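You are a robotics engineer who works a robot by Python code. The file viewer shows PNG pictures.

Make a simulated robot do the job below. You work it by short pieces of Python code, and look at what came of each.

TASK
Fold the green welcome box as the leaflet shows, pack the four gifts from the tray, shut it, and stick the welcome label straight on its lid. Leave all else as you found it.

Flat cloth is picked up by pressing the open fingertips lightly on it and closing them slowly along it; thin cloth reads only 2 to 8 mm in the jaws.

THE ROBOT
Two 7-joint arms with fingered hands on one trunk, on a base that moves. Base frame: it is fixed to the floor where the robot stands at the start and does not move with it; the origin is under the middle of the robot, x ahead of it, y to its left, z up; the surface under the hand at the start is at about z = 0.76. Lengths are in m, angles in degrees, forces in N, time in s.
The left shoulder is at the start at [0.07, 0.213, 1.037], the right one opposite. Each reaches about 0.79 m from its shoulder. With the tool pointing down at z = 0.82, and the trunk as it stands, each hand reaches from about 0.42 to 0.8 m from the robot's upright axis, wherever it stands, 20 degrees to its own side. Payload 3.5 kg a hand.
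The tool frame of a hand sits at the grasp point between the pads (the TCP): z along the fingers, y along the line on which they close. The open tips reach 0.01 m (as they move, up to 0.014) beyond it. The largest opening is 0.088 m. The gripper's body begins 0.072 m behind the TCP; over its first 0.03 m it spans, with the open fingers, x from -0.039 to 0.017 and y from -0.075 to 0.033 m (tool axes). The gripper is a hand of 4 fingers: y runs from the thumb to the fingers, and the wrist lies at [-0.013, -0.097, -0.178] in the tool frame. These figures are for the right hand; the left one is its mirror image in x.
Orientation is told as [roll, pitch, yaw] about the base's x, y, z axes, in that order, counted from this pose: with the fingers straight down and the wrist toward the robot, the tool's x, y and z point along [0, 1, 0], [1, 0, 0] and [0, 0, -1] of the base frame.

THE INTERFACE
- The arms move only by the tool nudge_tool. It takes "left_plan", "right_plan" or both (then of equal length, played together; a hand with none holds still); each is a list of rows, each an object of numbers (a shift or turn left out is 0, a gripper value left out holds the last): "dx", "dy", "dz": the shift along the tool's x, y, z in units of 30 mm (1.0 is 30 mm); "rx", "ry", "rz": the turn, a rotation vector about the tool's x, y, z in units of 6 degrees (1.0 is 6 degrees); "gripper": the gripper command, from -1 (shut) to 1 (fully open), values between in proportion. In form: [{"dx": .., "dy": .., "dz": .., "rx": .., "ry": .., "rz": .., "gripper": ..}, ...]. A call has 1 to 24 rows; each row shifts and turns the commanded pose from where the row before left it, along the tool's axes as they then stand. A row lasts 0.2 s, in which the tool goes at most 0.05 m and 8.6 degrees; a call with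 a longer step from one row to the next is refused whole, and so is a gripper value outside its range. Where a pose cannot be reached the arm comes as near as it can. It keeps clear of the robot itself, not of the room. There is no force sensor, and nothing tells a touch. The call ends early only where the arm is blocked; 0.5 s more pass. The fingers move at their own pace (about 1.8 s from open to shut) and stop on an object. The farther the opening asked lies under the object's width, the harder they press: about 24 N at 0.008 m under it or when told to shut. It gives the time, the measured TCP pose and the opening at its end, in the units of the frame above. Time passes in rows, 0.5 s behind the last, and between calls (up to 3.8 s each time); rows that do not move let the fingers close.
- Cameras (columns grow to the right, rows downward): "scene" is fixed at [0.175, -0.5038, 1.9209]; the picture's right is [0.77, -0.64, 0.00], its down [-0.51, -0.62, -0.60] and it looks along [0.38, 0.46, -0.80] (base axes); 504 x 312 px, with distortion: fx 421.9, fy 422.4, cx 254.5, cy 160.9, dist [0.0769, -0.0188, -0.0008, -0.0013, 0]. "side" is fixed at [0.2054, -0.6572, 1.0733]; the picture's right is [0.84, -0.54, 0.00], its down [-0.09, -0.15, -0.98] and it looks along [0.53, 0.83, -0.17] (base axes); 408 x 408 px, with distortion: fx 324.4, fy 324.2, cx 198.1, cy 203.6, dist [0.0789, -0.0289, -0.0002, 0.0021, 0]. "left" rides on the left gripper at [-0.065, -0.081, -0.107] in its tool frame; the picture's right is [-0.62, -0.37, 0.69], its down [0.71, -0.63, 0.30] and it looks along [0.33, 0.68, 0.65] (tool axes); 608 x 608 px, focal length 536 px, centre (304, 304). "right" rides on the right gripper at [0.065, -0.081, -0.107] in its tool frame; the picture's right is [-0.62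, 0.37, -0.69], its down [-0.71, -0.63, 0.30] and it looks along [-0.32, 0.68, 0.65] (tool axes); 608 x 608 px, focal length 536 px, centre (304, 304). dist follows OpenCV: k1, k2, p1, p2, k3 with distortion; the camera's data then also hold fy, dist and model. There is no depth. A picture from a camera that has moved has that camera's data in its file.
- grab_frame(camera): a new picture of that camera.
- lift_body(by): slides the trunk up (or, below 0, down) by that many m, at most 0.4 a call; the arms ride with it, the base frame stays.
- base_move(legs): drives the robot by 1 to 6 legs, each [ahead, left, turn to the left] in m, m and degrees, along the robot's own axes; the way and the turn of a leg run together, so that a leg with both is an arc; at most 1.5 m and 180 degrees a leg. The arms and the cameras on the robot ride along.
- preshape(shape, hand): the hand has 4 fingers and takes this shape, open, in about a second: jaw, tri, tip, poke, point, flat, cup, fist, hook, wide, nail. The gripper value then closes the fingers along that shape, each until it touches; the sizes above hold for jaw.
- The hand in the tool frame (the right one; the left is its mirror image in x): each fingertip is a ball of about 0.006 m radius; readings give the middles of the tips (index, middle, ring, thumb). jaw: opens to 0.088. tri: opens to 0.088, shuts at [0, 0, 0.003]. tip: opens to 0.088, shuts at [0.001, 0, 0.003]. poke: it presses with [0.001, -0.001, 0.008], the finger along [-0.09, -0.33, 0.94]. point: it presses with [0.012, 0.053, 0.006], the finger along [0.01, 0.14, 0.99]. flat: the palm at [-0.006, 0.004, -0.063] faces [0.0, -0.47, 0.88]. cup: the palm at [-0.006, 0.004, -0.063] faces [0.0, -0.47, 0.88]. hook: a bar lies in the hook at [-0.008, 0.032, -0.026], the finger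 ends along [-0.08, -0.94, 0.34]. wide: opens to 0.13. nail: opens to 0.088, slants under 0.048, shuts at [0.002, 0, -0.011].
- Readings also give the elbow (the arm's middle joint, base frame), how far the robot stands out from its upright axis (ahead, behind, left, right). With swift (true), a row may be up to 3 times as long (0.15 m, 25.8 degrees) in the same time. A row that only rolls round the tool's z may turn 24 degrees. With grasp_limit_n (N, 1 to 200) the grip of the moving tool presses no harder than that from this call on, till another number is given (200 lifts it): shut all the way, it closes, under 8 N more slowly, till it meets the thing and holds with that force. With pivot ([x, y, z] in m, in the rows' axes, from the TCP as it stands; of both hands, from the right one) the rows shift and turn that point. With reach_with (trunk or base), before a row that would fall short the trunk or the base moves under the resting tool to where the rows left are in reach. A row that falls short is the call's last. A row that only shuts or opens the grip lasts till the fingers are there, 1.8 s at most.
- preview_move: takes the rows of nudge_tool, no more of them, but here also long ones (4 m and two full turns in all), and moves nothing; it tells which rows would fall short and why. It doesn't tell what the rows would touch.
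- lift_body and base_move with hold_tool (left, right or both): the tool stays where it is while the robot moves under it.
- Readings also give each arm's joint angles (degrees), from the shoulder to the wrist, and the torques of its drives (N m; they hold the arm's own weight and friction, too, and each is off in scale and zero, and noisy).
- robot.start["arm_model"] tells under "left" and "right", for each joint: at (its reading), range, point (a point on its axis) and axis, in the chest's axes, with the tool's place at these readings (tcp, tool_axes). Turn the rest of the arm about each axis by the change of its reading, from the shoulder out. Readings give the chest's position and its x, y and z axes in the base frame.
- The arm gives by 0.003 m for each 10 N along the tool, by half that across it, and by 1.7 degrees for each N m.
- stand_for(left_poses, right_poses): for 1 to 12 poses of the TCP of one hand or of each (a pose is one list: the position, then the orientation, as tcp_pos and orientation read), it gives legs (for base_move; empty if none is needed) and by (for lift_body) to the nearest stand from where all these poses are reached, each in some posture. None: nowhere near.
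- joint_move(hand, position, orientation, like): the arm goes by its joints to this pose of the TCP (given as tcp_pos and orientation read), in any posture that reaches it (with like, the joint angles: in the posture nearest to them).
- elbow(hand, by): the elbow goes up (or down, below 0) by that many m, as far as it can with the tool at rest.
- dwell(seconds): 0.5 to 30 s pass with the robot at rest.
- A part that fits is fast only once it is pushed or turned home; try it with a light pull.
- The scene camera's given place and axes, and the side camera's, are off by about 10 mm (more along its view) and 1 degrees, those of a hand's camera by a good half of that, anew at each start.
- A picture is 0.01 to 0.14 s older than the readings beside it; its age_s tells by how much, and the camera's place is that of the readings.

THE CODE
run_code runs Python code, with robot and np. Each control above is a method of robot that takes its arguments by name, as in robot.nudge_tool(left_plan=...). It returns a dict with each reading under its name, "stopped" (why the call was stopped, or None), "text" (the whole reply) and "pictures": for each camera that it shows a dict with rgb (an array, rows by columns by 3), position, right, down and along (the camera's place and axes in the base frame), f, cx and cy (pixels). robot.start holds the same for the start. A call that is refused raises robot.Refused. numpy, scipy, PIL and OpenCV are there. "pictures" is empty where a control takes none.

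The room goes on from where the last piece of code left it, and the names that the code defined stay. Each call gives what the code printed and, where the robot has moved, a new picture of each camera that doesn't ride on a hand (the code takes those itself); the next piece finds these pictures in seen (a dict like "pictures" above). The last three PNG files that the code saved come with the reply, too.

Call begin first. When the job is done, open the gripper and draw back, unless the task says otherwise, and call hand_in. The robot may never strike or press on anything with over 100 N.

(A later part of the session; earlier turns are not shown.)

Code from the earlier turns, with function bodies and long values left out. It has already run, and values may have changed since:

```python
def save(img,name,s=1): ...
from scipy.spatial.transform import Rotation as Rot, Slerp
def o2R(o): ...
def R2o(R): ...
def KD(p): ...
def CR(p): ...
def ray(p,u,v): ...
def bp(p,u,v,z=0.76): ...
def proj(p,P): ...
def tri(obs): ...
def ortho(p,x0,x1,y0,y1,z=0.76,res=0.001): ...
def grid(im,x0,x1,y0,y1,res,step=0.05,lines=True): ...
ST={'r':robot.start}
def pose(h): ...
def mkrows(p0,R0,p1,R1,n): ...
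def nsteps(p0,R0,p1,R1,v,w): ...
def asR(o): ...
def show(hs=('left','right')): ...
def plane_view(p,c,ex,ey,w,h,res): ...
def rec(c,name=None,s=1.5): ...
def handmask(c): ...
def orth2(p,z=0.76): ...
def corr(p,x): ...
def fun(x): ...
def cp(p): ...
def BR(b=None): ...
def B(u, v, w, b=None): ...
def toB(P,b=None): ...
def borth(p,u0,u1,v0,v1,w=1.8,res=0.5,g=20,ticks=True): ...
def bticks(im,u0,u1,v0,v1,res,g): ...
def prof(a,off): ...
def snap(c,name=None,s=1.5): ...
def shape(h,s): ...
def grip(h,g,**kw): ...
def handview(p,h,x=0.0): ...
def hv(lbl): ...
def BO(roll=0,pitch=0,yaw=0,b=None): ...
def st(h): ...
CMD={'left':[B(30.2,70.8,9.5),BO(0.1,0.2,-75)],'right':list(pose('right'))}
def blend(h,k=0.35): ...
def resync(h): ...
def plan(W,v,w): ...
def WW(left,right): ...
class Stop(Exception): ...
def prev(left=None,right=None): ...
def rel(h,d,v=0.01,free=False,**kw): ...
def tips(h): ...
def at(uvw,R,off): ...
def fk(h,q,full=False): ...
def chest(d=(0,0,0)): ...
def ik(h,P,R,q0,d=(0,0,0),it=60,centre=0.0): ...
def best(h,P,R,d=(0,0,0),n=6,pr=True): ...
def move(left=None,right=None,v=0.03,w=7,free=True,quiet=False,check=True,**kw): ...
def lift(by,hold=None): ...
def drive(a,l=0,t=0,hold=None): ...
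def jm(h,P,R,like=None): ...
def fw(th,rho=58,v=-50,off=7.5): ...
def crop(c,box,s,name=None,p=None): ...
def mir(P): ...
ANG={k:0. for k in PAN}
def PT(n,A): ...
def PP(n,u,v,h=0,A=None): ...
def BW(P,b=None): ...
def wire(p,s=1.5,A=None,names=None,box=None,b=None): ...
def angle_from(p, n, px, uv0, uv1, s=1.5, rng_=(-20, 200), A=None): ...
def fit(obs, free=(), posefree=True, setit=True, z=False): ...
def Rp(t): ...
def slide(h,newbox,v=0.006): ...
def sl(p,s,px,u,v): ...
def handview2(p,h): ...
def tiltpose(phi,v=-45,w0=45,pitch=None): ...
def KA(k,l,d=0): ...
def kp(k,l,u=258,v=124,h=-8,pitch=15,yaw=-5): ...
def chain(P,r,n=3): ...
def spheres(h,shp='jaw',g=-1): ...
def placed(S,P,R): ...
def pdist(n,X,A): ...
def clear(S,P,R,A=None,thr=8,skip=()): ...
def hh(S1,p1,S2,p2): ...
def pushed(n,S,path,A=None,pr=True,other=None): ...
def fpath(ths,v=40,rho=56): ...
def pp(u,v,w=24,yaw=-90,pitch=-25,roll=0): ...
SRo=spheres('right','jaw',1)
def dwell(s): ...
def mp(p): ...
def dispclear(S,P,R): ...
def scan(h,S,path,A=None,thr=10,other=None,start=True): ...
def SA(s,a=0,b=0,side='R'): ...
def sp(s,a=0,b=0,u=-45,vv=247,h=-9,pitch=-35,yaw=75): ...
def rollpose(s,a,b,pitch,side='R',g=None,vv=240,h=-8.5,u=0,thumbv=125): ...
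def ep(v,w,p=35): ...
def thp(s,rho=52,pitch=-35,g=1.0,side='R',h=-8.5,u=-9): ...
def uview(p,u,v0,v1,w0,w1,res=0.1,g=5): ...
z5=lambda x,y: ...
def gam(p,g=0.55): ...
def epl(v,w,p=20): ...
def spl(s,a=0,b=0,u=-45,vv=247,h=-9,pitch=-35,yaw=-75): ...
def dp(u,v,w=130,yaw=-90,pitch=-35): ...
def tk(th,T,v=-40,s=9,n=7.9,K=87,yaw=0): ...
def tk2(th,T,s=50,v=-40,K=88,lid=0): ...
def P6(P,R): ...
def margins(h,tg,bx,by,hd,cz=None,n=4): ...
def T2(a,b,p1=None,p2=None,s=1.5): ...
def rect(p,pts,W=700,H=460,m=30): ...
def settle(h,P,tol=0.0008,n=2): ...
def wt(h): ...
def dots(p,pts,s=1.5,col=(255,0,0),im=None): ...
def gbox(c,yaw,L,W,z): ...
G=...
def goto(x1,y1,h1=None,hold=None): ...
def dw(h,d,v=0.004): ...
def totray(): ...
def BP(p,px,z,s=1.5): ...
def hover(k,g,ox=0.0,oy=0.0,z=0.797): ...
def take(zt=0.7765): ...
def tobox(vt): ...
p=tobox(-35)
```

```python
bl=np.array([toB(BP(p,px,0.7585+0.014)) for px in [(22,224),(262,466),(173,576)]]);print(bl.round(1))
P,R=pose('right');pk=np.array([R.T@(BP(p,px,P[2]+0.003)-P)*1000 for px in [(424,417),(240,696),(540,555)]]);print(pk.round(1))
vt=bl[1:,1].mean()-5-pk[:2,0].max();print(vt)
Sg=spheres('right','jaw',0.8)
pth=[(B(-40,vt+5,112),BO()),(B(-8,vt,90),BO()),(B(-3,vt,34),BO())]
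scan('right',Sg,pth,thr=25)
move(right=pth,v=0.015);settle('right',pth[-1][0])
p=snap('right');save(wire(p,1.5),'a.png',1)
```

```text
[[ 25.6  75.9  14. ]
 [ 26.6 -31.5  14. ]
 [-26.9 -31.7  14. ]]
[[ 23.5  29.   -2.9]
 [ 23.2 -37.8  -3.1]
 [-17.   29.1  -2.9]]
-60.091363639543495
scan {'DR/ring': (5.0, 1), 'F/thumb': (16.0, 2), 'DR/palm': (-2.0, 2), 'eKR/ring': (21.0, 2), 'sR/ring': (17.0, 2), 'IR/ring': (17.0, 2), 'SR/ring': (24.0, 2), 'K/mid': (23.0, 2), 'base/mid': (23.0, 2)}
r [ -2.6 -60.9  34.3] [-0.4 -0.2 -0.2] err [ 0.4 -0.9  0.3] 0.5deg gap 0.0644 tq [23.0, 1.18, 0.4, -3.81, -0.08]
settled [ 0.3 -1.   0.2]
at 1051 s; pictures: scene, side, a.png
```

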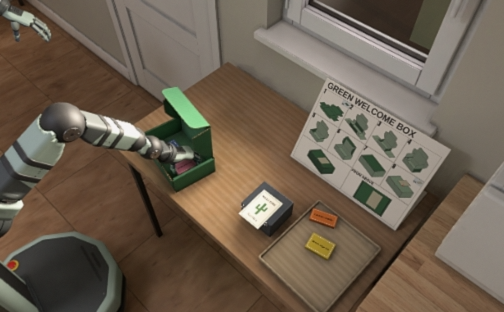

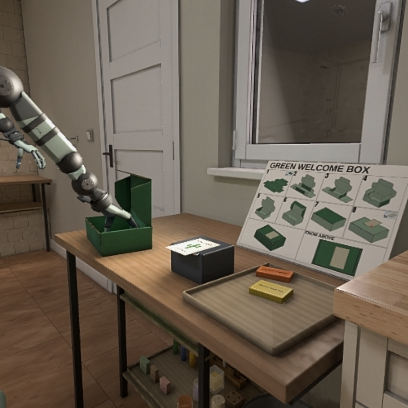

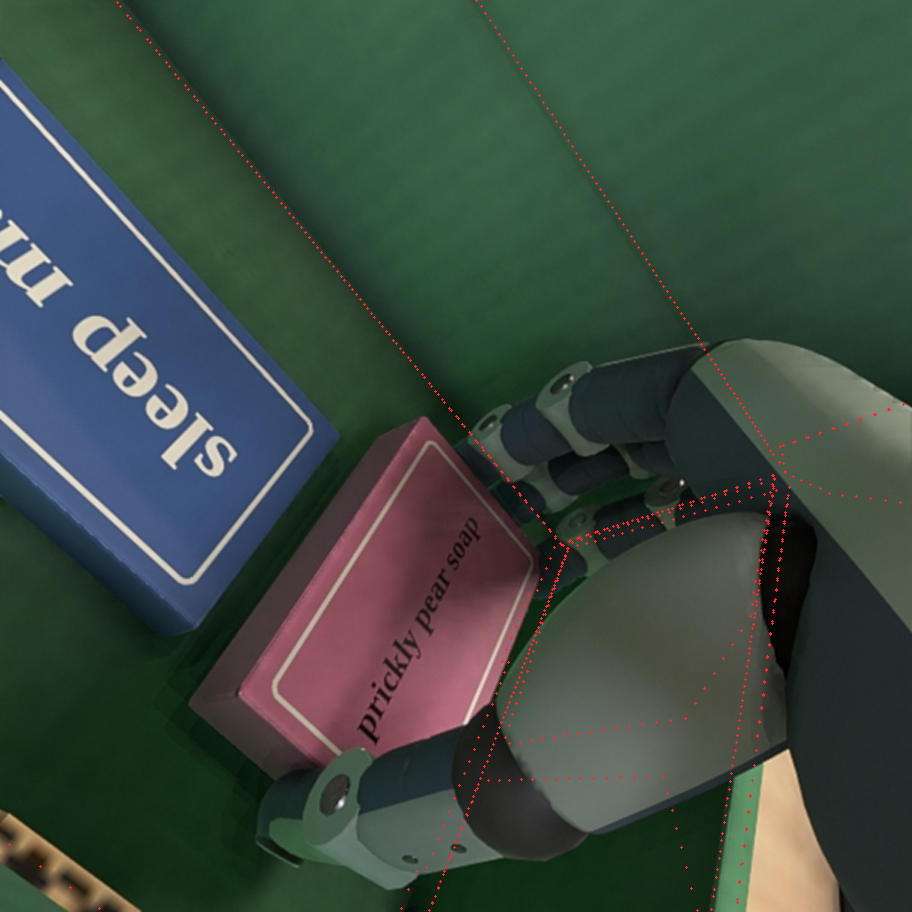

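```python
def setdown(w0,step=2,n=6):
    dw('right',[0,0,w0-toB(pose('right')[0])[2]],v=0.004)
    dw('right',[0,0,-2],v=0.002)
    t0=ST['r']['right_joint torques'][0];e0=pose('right')[0][2]-CMD['right'][0][2]
    for i in range(n):
        dw('right',[0,0,-step],v=0.002)
        if ST['r']['right_joint torques'][0]<t0-2.5 or pose('right')[0][2]-CMD['right'][0][2]>e0+0.0028: print('touch');break
rel('right',[-5,0,-3],v=0.004)
setdown(22)
grip('right',0.8);dwell(0.5)
rel('right',[0,0,24],v=0.006)
move(right=[(B(-12,-45,50),BO()),(B(-14,-30,88),BO()),(B(-58,-30,140),BO())],v=0.015)
p=snap('right');save(wire(p,1.5),'a.png',1)
```

```text
r [ -7.3 -60.2  29.8] [-0.3 -0.1 -0.2] err [ 1.5  0.3 -0.4] 0.2deg gap 0.0637 tq [21.21, 0.84, 0.43, -4.06, -0.05]
r [ -9.8 -60.2  22. ] [-0.3 -0.1 -0.2] err [-1.   0.3 -0.4] 0.2deg gap 0.0641 tq [21.52, 0.48, 0.33, -3.46, -0.02]
r [ -8.3 -61.3  20.1] [-0.4  0.  -0.2] err [ 0.5 -0.8 -0.3] 0.3deg gap 0.0641 tq [22.61, 1.21, 0.33, -3.72, -0.15]
r [ -9.1 -60.7  18.8] [-0.3  0.  -0.2] err [-0.3 -0.3  0.4] 0.2deg gap 0.0641 tq [21.79, 0.58, 0.5, -3.51, 0.01]
r [-10.2 -61.6  16.2] [-0.4 -0.1 -0.2] err [-1.4 -1.1 -0.2] 0.3deg gap 0.0648 tq [21.61, 1.51, -0.03, -3.49, -0.16]
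r [-10.3 -61.2  15.8] [-0.4 -0.1 -0.3] err [-1.5 -0.7  1.4] 0.3deg gap 0.0659 tq [19.53, 0.72, 0.69, -3.17, -0.02]
touch
r [ -9.9 -61.8  39.1] [-0.4 -0.1 -0.2] err [-1.1 -1.3  0.7] 0.3deg gap 0.0803 tq [21.62, 1.46, 0.22, -4.45, -0.19]
r [-59.2 -28.9 141.2] [-0.1  0.3  0.2] err [-1.2  1.1  1.2] 0.4deg gap 0.0803 tq [16.68, 1.48, 0.22, -4.19, -0.04]
at 1065 s; pictures: scene, side, a.png
```

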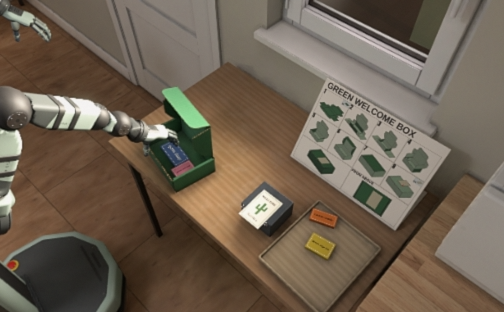

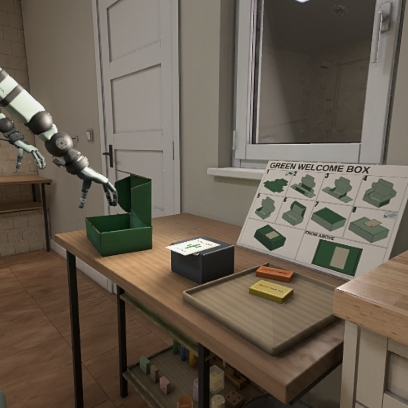

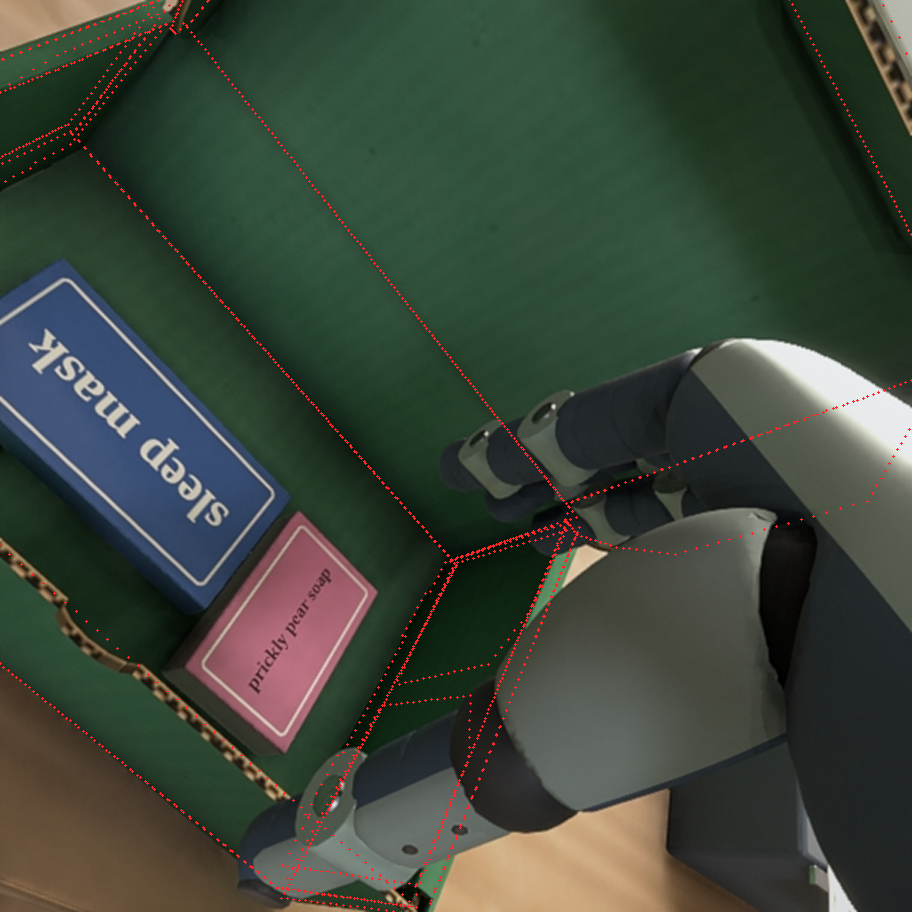

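```python
print(ST['r']['right_fingertips'])
print(np.array([toB(BP(p,px,0.7585+0.017)) for px in [(300,512),(377,592),(286,752),(186,668)]]).round(1))
x,y,hd=ST['r']['robot x, y, heading']
totray()
shape('right','jaw');print(ST['r']['right_fingertips'])
G['yellow']=((0.6845,-0.2032),18.2,0.0737,0.0544,0.778)
hover('yellow',0.6,0.004,0.0)
```

```text
[[0.0046, 0.042, 0.0056], [-0.0083, 0.0448, 0.0014], [-0.0223, 0.0461, 0.0004], [0.0002, -0.0454, 0.0021]]
[[ 21.7 -36.5  17. ]
 [ 21.9 -80.1  17. ]
 [-46.4 -81.6  17. ]
 [-47.6 -37.5  17. ]]
[0.0587, 0.0759, -1.5] None [ 0.5945 -0.1015  0.8995]
[[0.0058, 0.049, 0.0024], [-0.0103, 0.0495, 0.0031], [-0.0227, 0.0504, -0.0005], [0.0, -0.0498, 0.0006]]
r [ 181.1 -534.1   38.6] [-0.4  0.1 21.5] err [1.  1.3 0.1] 0.5deg gap 0.0701 tq [22.95, -0.03, 0.77, -4.35, -0.79]
settled [-1.4  0.2  0.2]
[[0.0049, 0.0401, 0.0034], [-0.0086, 0.0411, 0.0038], [-0.0236, 0.0404, 0.0005], [0.0006, -0.0426, 0.0031]] [23.59, -0.59, 0.97, -4.19, -0.65, 0.38, 0.04]
at 1077 s; pictures: scene, side, a.png
```

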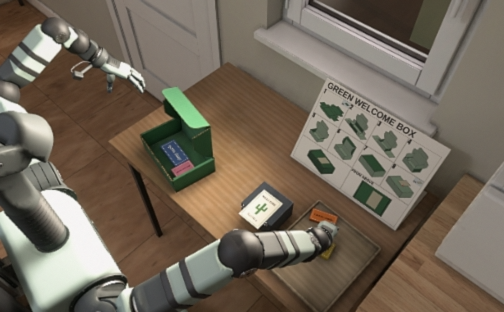

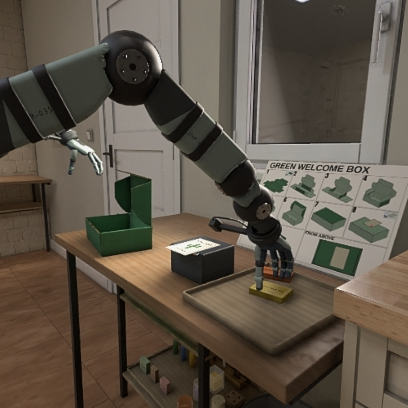

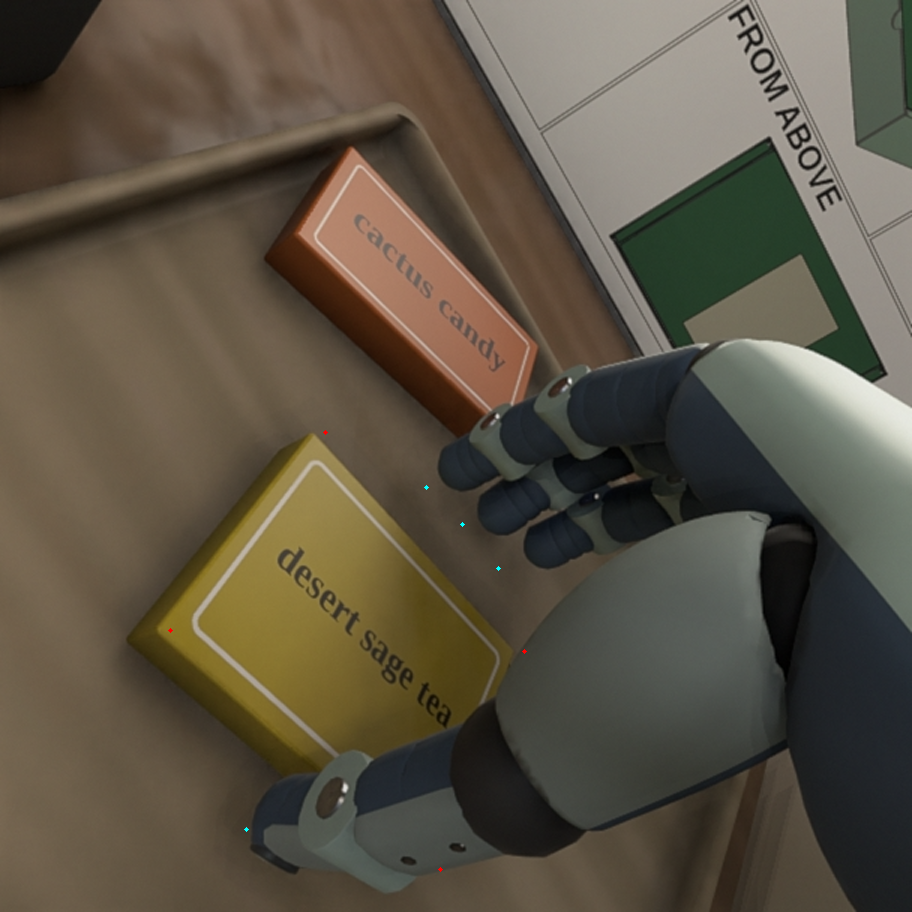

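```python
print(np.array([BP(seen['right'] if 'right' in seen else snap('right'),px,0.779) for px in [(353,147),(538,348),(299,232)]]).round(4))
dw('right',[-1.5,0,0])
p=take(0.776)
save(p['rgb'],'b.png',1)
assert 0.045<ST['r']['right_finger_gap']<0.056
p=tobox(10)
```

```text
[[ 0.7528 -0.0992  0.779 ]
 [ 0.7884 -0.1675  0.779 ]
 [ 0.7199 -0.117   0.779 ]]
r [ 179.2 -535.5   39.7] [-0.3  0.  21.3] err [0.1 0.2 0.1] 0.4deg gap 0.0701 tq [23.77, -0.38, 0.86, -4.36, -0.88]
r [ 177.4 -535.6   22.4] [-0.3  0.  21.3] err [-1.7  0.1 -0. ] 0.4deg gap 0.0701 tq [23.02, -0.67, 1.15, -4.24, -0.75]
r [ 178.7 -536.    17.2] [-0.2  0.  21.3] err [-0.5 -0.4 -0.3] 0.3deg gap 0.0701 tq [23.44, -0.34, 1.23, -4.14, -0.61]
gap 0.0494 [ 0.6817 -0.1999  0.776 ] [[0.0048, 0.0293, 0.0027], [-0.0103, 0.0301, 0.0033], [-0.0239, 0.0302, -0.0002], [0.0011, -0.0326, 0.0023]]
r [ 179.5 -536.5   45.1] [-0.3  0.  21.4] err [ 0.3 -0.8 -0.4] 0.3deg gap 0.0493 tq [22.94, -0.96, 1.1, -4.45, -0.55]
0.0493
r [  94.4 -451.6  143.8] [-0.1  0.  -0.2] err [-2.2 -0.7  2.3] 0.2deg gap 0.0493 tq [16.66, 1.51, 0.17, -4.6, -0.12]
[-0.0662, 0.5451, -1.1] None
r [-59.5  13.8 144. ] [0.  0.  0.2] tips [[6.2, 30.8, 3.5], [-9.8, 29.2, 2.5], [-23.0, 29.6, 1.0], [0.3, -33.0, 2.2]] tq [18.18, 0.82, 0.09, -4.74, -0.01, 0.39, 0.07]
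0.0503
at 1094 s; pictures: scene, side, b.png, a.png
```

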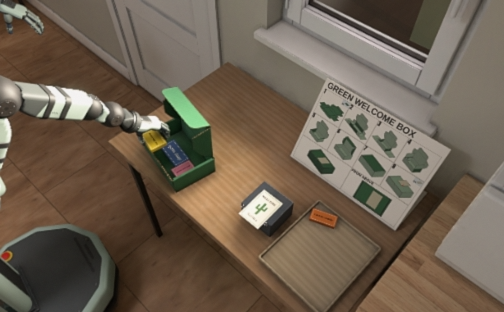

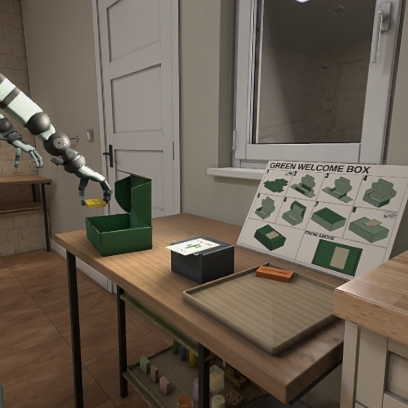

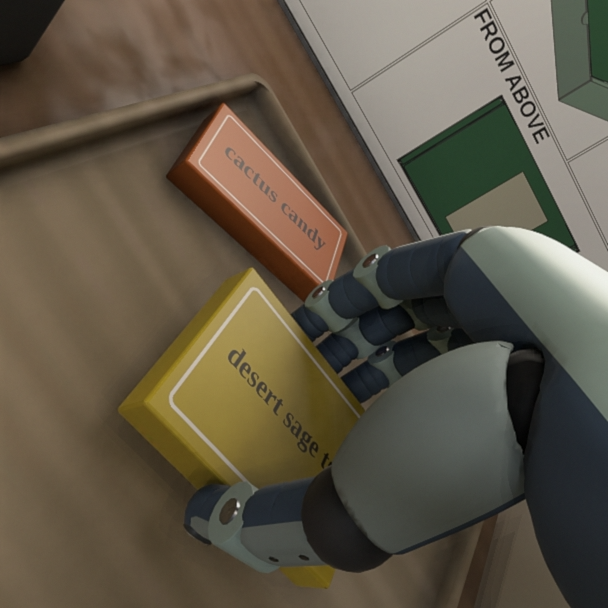

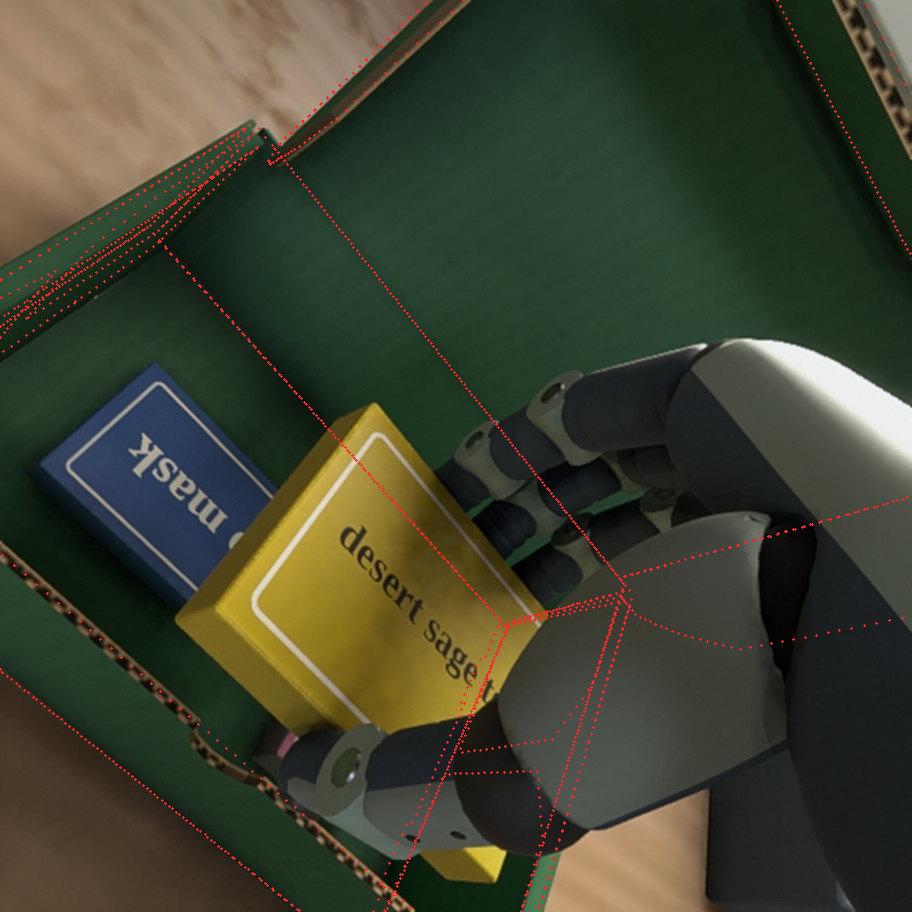

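```python
bl=np.array([toB(BP(p,px,0.7585+0.014)) for px in [(156,363),(40,462)]]);print(bl.round(1))
P,R=pose('right');pk=np.array([R.T@(BP(p,px,P[2]+0.003)-P)*1000 for px in [(377,403),(217,609),(496,880)]]);print(pk.round(1))
ut=bl[:,0].mean()-pk[:2,1].mean();vt=bl[:,1].mean()-1-pk[:2,0].mean();print(ut,vt)
Sg=spheres('right','jaw',0.6)
pth=[(B(-40,vt-5,112),BO()),(B(-6,vt,90),BO()),(B(ut,vt,42),BO())]
w=scan('right',Sg,pth,thr=25);assert min([x[0] for x in w.values()]+[99])>5
move(right=pth,v=0.015);settle('right',pth[-1][0])
setdown(32)
grip('right',0.6);dwell(0.5)
rel('right',[0,0,24],v=0.006)
move(right=[(B(-8,vt-10,88),BO()),(B(-58,-20,140),BO())],v=0.015)
p=snap('right');save(wire(p,1.5),'a.png',1)
```

```text
[[ 25.6  76.9  14. ]
 [-28.3  77.2  14. ]]
[[ 34.1  21.1  -3. ]
 [ 34.7 -31.1  -3. ]
 [-34.5 -32.5  -3. ]]
3.6361206765509007 41.57675218013182
scan {'F/thumb': (24.0, 1), 'K/mid': (21.0, 2), 'lid/mid': (22.0, 2)}
r [ 3.7 41.6 42.2] [-0.1  0.   0.2] err [0.  0.1 0.2] 0.2deg gap 0.0493 tq [22.13, 1.63, 0.21, -4.65, 0.06]
settled [0.  0.1 0.2]
r [ 5.2 42.5 31.7] [-0.1  0.1  0.2] err [ 1.6  0.9 -0.2] 0.2deg gap 0.0493 tq [22.76, 1.47, 0.25, -3.97, 0.04]
r [ 3.2 42.8 28.9] [-0.   0.1  0.2] err [-0.5  1.2 -1. ] 0.2deg gap 0.0512 tq [22.33, 1.27, -0.01, -4.64, -0.04]
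r [ 4.  41.5 28.3] [-0.1  0.1  0.2] err [ 0.3 -0.   0.4] 0.2deg gap 0.0507 tq [22.25, 2.03, 0.22, -4.25, -0.01]
r [ 3.5 42.4 26.9] [0.  0.  0.2] err [-0.1  0.8  1. ] 0.1deg gap 0.0507 tq [20.65, 1.57, -0.14, -3.94, -0.04]
r [ 4.1 43.1 25.7] [ 0.  -0.1  0.1] err [0.4 1.5 1.8] 0.1deg gap 0.0496 tq [17.69, 2.17, -0.31, -2.96, 0.05]
touch
r [ 3.5 41.8 47.2] [-0.1  0.   0.2] err [-0.1  0.2 -0.7] 0.2deg gap 0.0704 tq [22.23, 2.08, 0.16, -4.51, -0.09]
r [-57.6 -20.6 139.2] [0.  0.  0.2] err [ 0.4 -0.6 -0.8] 0.2deg gap 0.0704 tq [16.97, 0.31, 0.2, -4.49, -0.05]
at 1109 s; pictures: scene, side, a.png
```

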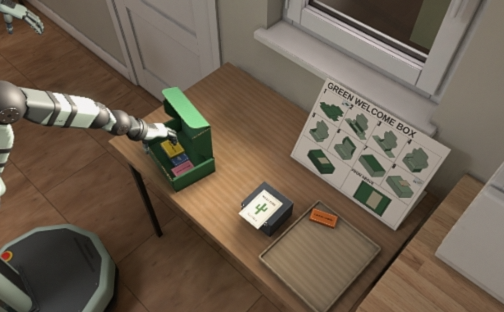

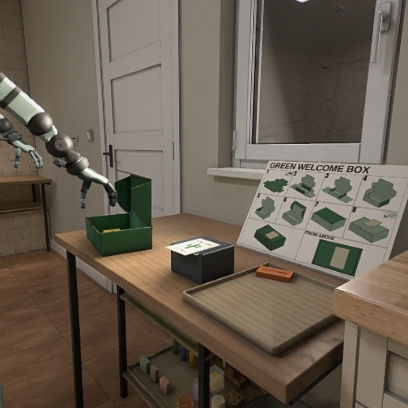

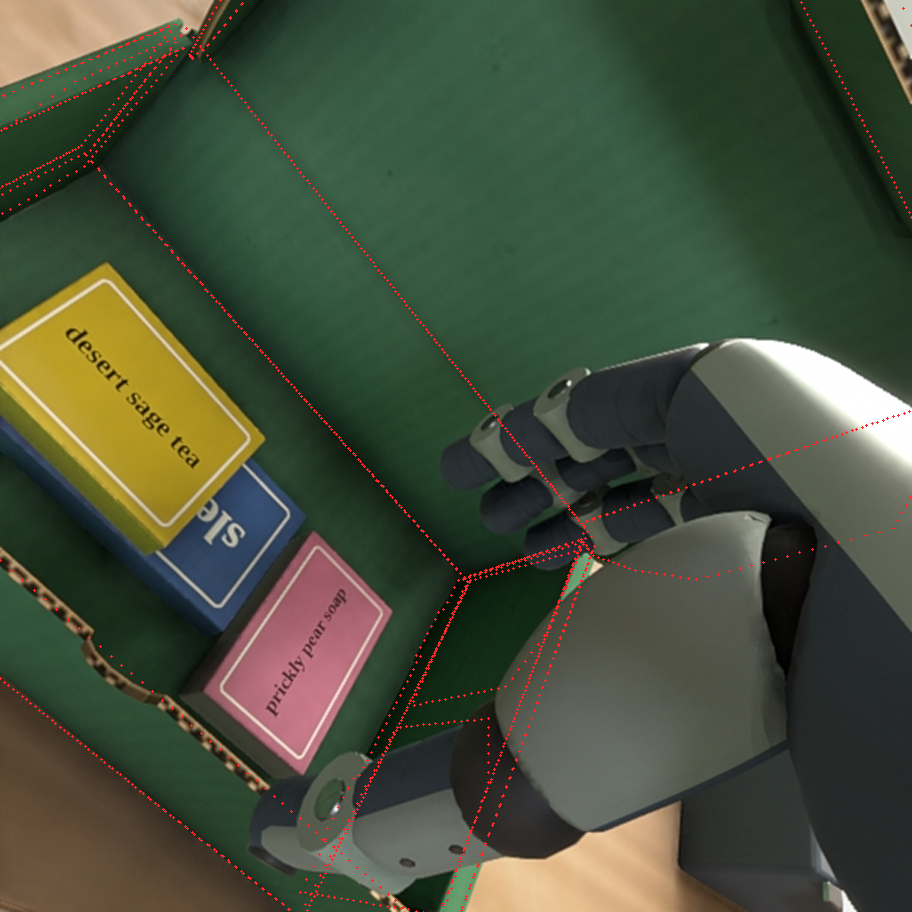

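```python
totray()
shape('right','jaw')
G['orange']=((0.756,-0.142),27.8,0.078,0.038,0.779)
hover('orange',0.1,0.009,-0.0015)
```

```text
[0.0544, 0.0666, -1.1] None [ 0.6002 -0.145   0.8955]
r [ 241.3 -468.7   39.8] [-0.1  0.2 31.1] err [-2.  -2.   1.3] 0.3deg gap 0.0486 tq [26.45, 0.47, 0.58, -4.95, -0.6]
settled [-0.8 -1.7  0.6]
[[0.0047, 0.0306, 0.0042], [-0.0093, 0.0299, 0.0031], [-0.0229, 0.031, 0.0], [0.0005, -0.0312, 0.0029]] [26.62, 0.03, 0.94, -4.93, -0.59, 0.46, -0.05]
at 1123 s; pictures: scene, side, a.png
```

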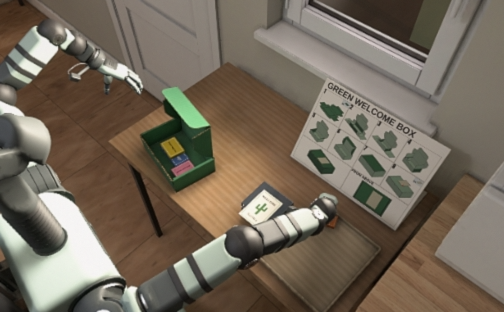

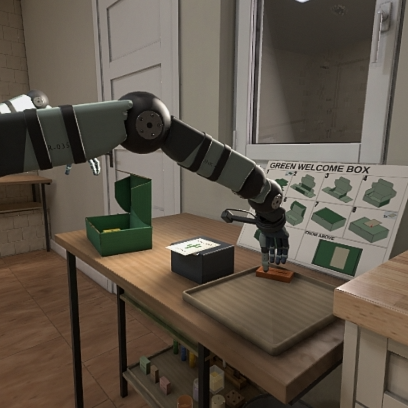

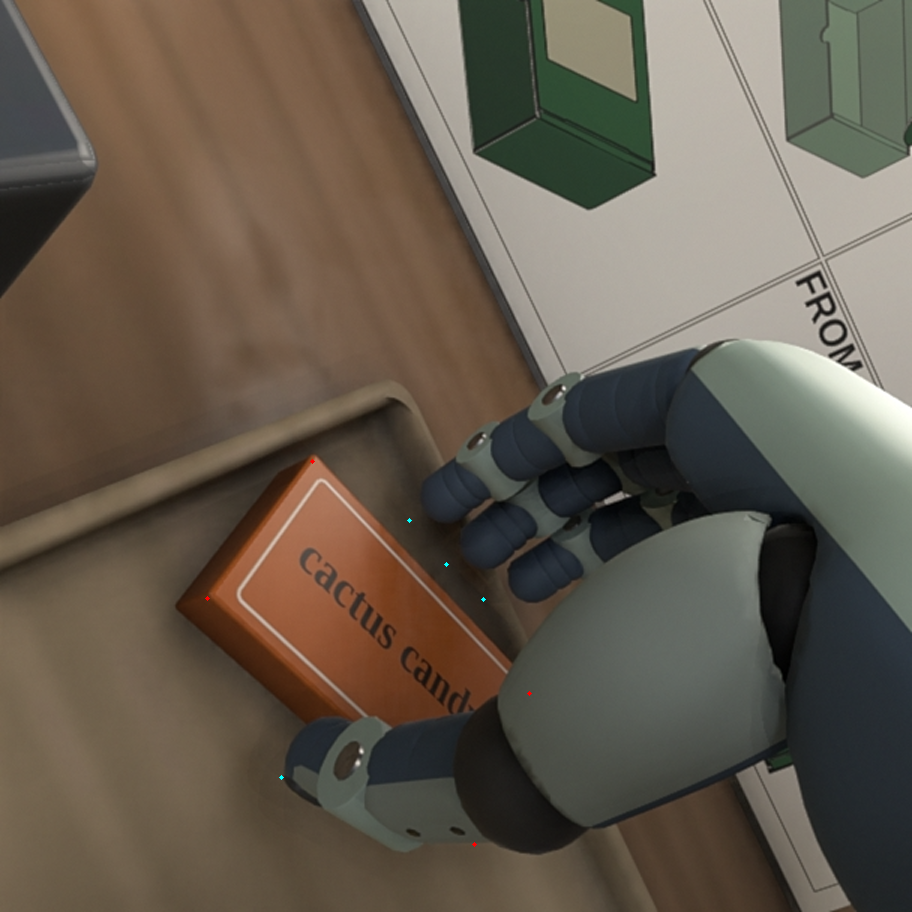

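```python
p=take(0.7765)
save(p['rgb'],'b.png',1)
assert 0.030<ST['r']['right_finger_gap']<0.042
p=tobox(-25)
```

```text
r [ 242.9 -466.3   22.2] [-0.1  0.2 31.1] err [-0.1 -0.   0.5] 0.2deg gap 0.0486 tq [26.05, 0.09, 1.11, -4.99, -0.53]
r [ 242.8 -465.7   18.1] [-0.1  0.2 31.1] err [-0.2  0.6  0.6] 0.2deg gap 0.0486 tq [26.75, 1.03, 0.74, -5.18, -0.74]
gap 0.0354 [ 0.7501 -0.1338  0.7764] [[0.0043, 0.0234, 0.0033], [-0.0098, 0.0231, 0.0028], [-0.0242, 0.0232, 0.0], [0.0004, -0.0256, 0.0024]]
r [ 241.4 -467.3   47.4] [-0.1  0.1 31.1] err [-1.6 -1.   1.9] 0.1deg gap 0.0354 tq [25.24, 0.46, 0.83, -5.5, -0.55]
0.0354
r [  95.2 -449.8  141.6] [ 0.2 -0.2  0. ] err [-1.4  1.1  0.1] 0.3deg gap 0.035 tq [17.78, 1.85, 0.04, -4.9, -0.13]
[-0.0704, 0.514, -1.2] None
r [-60.4 -17.5 143.1] [ 0.1 -0.1  0. ] tips [[4.6, 22.7, 2.6], [-10.8, 23.3, 3.5], [-22.1, 23.6, 0.3], [0.7, -24.9, 1.6]] tq [18.6, 1.62, 0.01, -4.74, 0.01, 0.55, -0.06]
0.035
at 1139 s; pictures: scene, side, b.png, a.png
```

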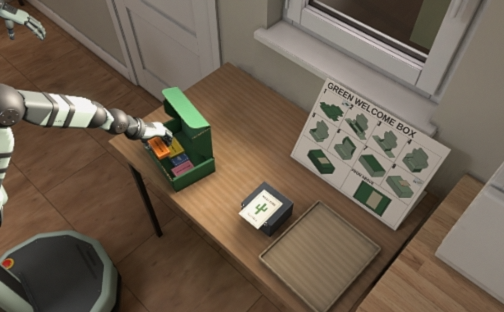

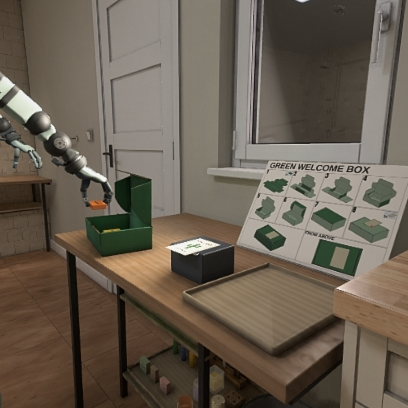

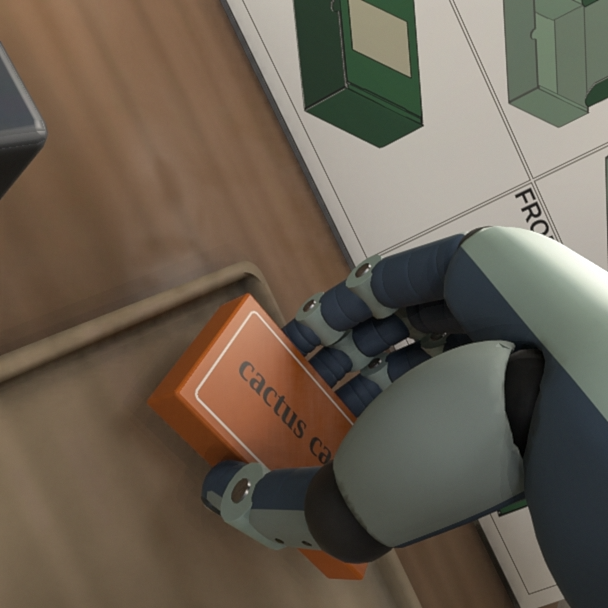

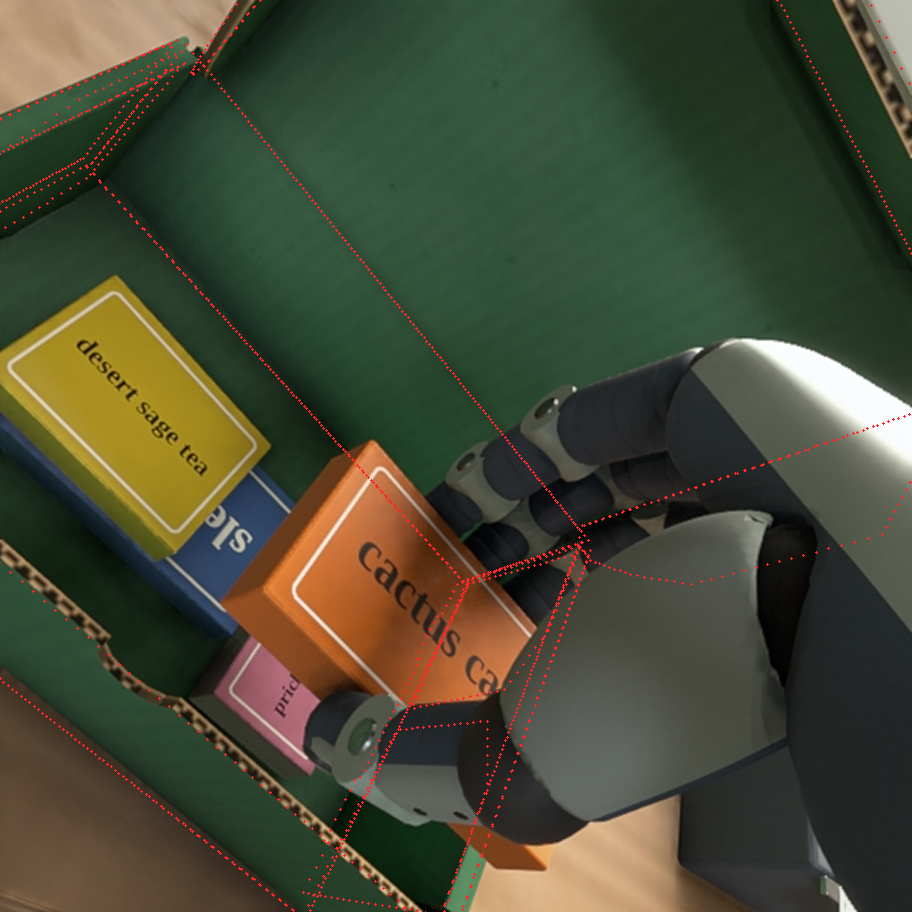

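```python
yl=np.array([toB(BP(p,px,0.7585+0.027)) for px in [(117,276),(270,446),(176,552)]]);print(yl.round(1))
P,R=pose('right');pk=np.array([R.T@(BP(p,px,P[2]+0.003)-P)*1000 for px in [(373,440),(260,593),(548,868)]]);print(pk.round(1))
ut=-8-pk[:2,1].mean();vt=yl[1:,1].mean()-7-pk[:2,0].mean();print(ut,vt)
Sg=spheres('right','jaw',0.2)
pth=[(B(-40,vt+5,112),BO()),(B(-10,vt,90),BO()),(B(ut,vt,44),BO())]
w=scan('right',Sg,pth,thr=25);assert min([x[0] for x in w.values()]+[99])>5
move(right=pth,v=0.015);settle('right',pth[-1][0])
save(snap('right')['rgb'],'b.png',1.2)
setdown(35)
grip('right',0.15);dwell(0.5)
rel('right',[0,0,24],v=0.006)
move(right=[(B(-10,vt,88),BO()),(B(-58,-45,140),BO())],v=0.015)
p=snap('right');save(wire(p,1.5),'a.png',1)
```

```text
[[ 30.6  74.1  27. ]
 [ 28.3   1.   27. ]
 [-24.6   1.9  27. ]]
[[ 31.3  16.5  -2.9]
 [ 31.8 -22.1  -3. ]
 [-44.6 -21.8  -3.1]]
-5.210855218288065 -37.1444710589873
scan {'DR/palm': (21.0, 2)}
r [ -5.  -37.5  41.9] [ 0.2 -0.1  0. ] err [ 0.2 -0.4 -2.1] 0.2deg gap 0.0349 tq [22.6, 0.58, 0.28, -4.44, 0.04]
settled [ 1.8 -0.5  2.4]
r [ -3.7 -37.2  33.5] [ 0.1 -0.1  0. ] err [ 1.1  1.2 -1.1] 0.1deg gap 0.0329 tq [22.47, 1.02, 0.0, -4.44, -0.05]
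r [ -5.7 -37.4  32.3] [ 0.2 -0.1  0. ] err [-0.9  0.9 -0.3] 0.1deg gap 0.0329 tq [22.91, 0.19, 0.57, -4.16, -0.05]
r [ -4.1 -37.3  31.6] [ 0.1 -0.2  0. ] err [0.7 1.  1. ] 0.2deg gap 0.033 tq [21.48, 0.66, 0.35, -4.04, -0.12]
r [ -3.7 -37.2  31.1] [ 0.1 -0.2  0. ] err [1.1 1.2 2.5] 0.2deg gap 0.0333 tq [18.91, 0.95, -0.04, -3.49, -0.14]
touch
r [ -2.9 -35.   53.5] [ 0.1 -0.2  0. ] err [2.  3.3 0.9] 0.2deg gap 0.0516 tq [21.97, 1.13, 0.12, -4.73, -0.1]
r [-56.2 -45.2 140.4] [ 0.2 -0.2  0. ] err [ 1.8 -0.2  0.4] 0.3deg gap 0.0516 tq [17.32, 1.21, 0.02, -4.87, -0.25]
at 1155 s; pictures: scene, side, b.png, a.png
```

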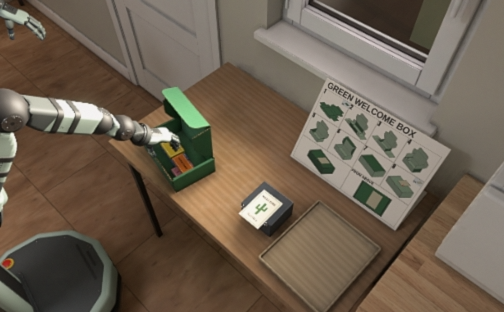

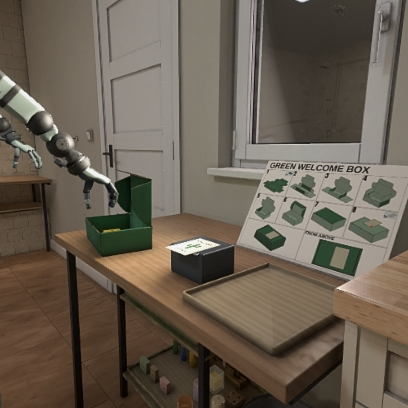

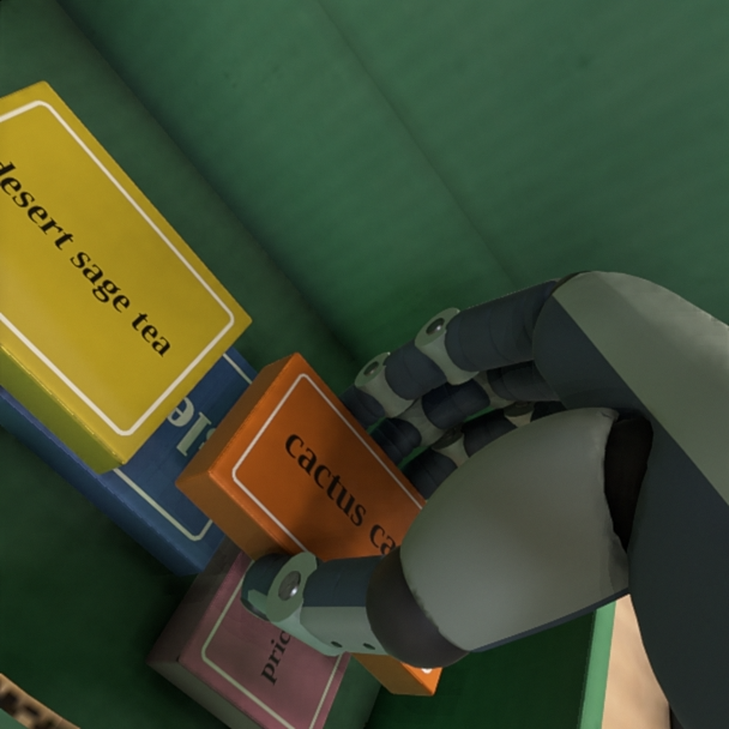

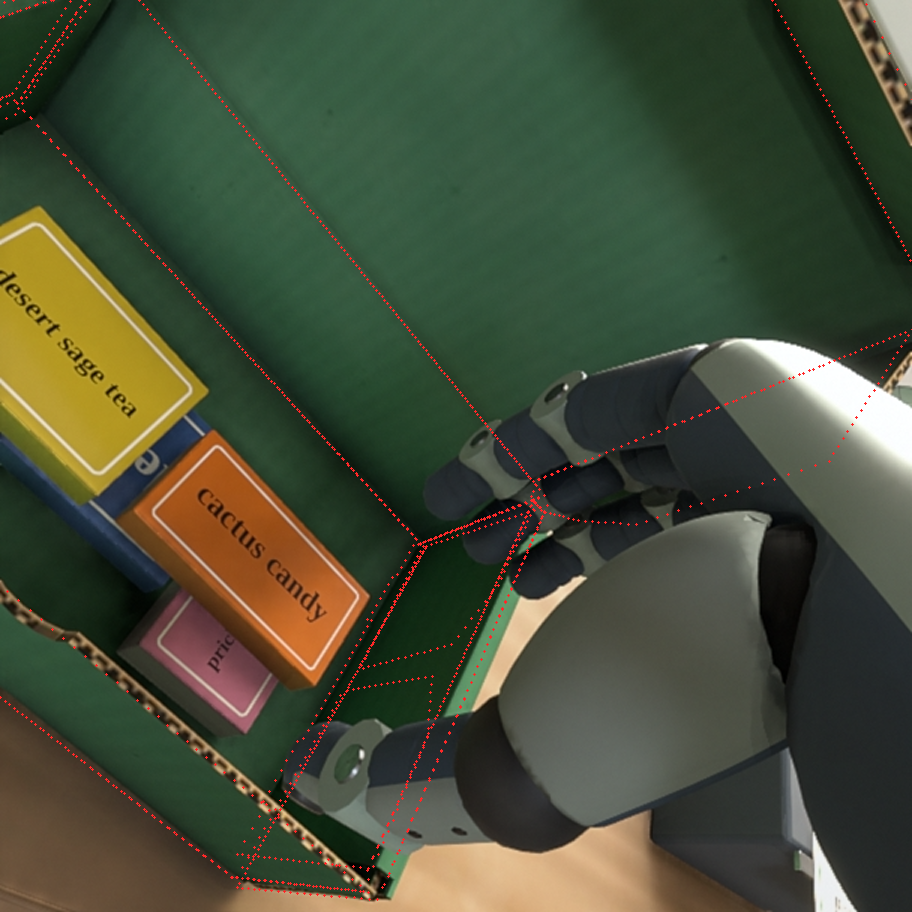

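```python
print(np.array([toB(BP(p,px,0.7585+0.031)) for px in [(216,431),(369,597),(313,683),(137,517)]]).round(1))
SL3=spheres('left','jaw',0.3);print(SL3['index'][-1],SL3['mid'][-1],SL3['thumb'][-1])
def wallhold(w=76.3,u=0,v=112.5,pitch=-38): return at((u,v,w),BO(0,pitch,-90),np.array([9,35.5,3])/1000)
def LA(phi,T=73,K=90): return dict(ANG,K=K,lid=180-K-phi,T=T)
def lidpush(phi,xf=125,th=0,yf=50,v=40,K=90,T=73):
    A=LA(phi,T,K);c=PP('lid',144+xf,v-9,-7.5,A)
    return at(c,BO(0,th,0),np.array([-9,yf,3])/1000),A
HW=wallhold()
for phi in [93,75,60,45,30,27]:
    (P,R),A=lidpush(phi,th=np.interp(phi,[27,93],[-8,0]),K=87 if phi>90 else 90)
    print(phi,toB(P).round(),clear(SRo,P,R,A,thr=15),'| L',clear(SL3,*HW,A,thr=10),hh(SRo,(P,R),SL3,HW))
tr={'a93':lidpush(93)[0],'a60':lidpush(60)[0],'a27':lidpush(27,th=-8)[0],'tuck':(B(-48,40,120),BO(0,-25,0)),'home':(B(-75,20,70),BO(0,-10,0))}
for a in [(-0.02,0.42,-3),(-0.03,0.48,-3),(-0.02,0.5,-12),(0.0,0.45,-10)]:
    margins('right',tr,*a);margins('left',{'hold':HW},*a,n=6)
```

```text
[[ 17.2 -10.   31. ]
 [ 14.6 -88.8  31. ]
 [-24.  -87.1  31. ]
 [-23.6 -10.4  31. ]]
[-5.     34.3846  2.5385  6.    ] [ 9.     34.3846  3.      6.    ] [ -0.     -34.9231   2.0769   6.5   ]
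93 [ 42.  40. 198.] ['lid/index -6', 'T/index -7'] | L ['eFL/index 9', 'SL/mid -1', 'sL/mid -2', 'IL/mid 1'] (113, 'thumb', 'mid')
75 [ -1.  40. 194.] ['lid/index -2', 'T/index -2'] | L ['eFL/index 9', 'SL/mid -1', 'sL/mid -2', 'IL/mid 1'] (113, 'index', 'ring')
60 [-32.  40. 182.] ['lid/mid 0', 'T/index 2'] | L ['eFL/index 9', 'SL/mid -1', 'sL/mid -2', 'IL/mid 1'] (100, 'index', 'ring')
45 [-59.  40. 162.] ['lid/mid 0', 'T/index 6'] | L ['eFL/index 9', 'SL/mid -1', 'sL/mid -2', 'IL/mid 1', 'DL/ring 9'] (89, 'index', 'mid')
30 [-80.  40. 136.] ['lid/mid 0', 'T/index 9'] | L ['eFL/index 9', 'SL/mid -1', 'sL/mid -2', 'IL/mid 1', 'DL/mid 7'] (80, 'index', 'index')
27 [-83.  40. 130.] ['lid/mid 0', 'T/index 10'] | L ['lid/ring 9', 'eFL/index 9', 'SL/mid -1', 'sL/mid -2', 'IL/mid 1', 'DL/mid 6'] (78, 'index', 'index')
-0.02 0.42 -3 None {'a93': 21, 'a60': 26, 'a27': 22, 'tuck': 14, 'home': 22}
-0.02 0.42 -3 None {'hold': 47}
-0.03 0.48 -3 None {'a93': 30, 'a60': 28, 'a27': 23, 'tuck': 22, 'home': 23}
-0.03 0.48 -3 None {'hold': 48}
-0.02 0.5 -12 None {'a93': 22, 'a60': 29, 'a27': 27, 'tuck': 24, 'home': 28}
-0.02 0.5 -12 None {'hold': 48}
0.0 0.45 -10 None {'a93': 20, 'a60': 25, 'a27': 23, 'tuck': 15, 'home': 23}
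0.0 0.45 -10 None {'hold': 47}
at 1155 s; pictures: none, as the robot has not moved
```

```python
goto(-0.03,0.48,-3,hold='right')
shape('left','jaw');grip('left',0.3,grasp_limit_n=20)
shape('right','jaw')
pth=[(B(-60,330,190),BO(0,-20,-70)),wallhold(w=115,v=150,u=-10)]
print(scan('left',SL3,pth,thr=20))
move(left=pth,v=0.03);print(ST['r']['left_joint angles'],ST['r']['left_fingertips'])
pL=snap('left');save(wire(pL,1.5),'a.png',1)
pR=snap('right');save(wire(pR,1.5),'b.png',1)
```

```text
drive [-0.0342, 0.475, -1.2] None []
drive [-0.034, 0.4806, -3.1] None []
scan {}
{}
l [-19.6 181.1  96. ] [ -0.  -38.  -90.3] err [-0.6  1.2  0.5] 0.3deg gap 0.0563 tq [11.07, 2.17, 3.87, -0.78, -1.21]
[91.0, 38.9, 65.4, 70.7, -7.8, -57.3, -98.1] [[-0.0045, 0.0348, 0.0026], [0.0096, 0.034, 0.003], [0.0225, 0.0348, -0.0007], [-0.0008, -0.0353, 0.0016]]
at 1168 s; pictures: scene, side, a.png, b.png
```

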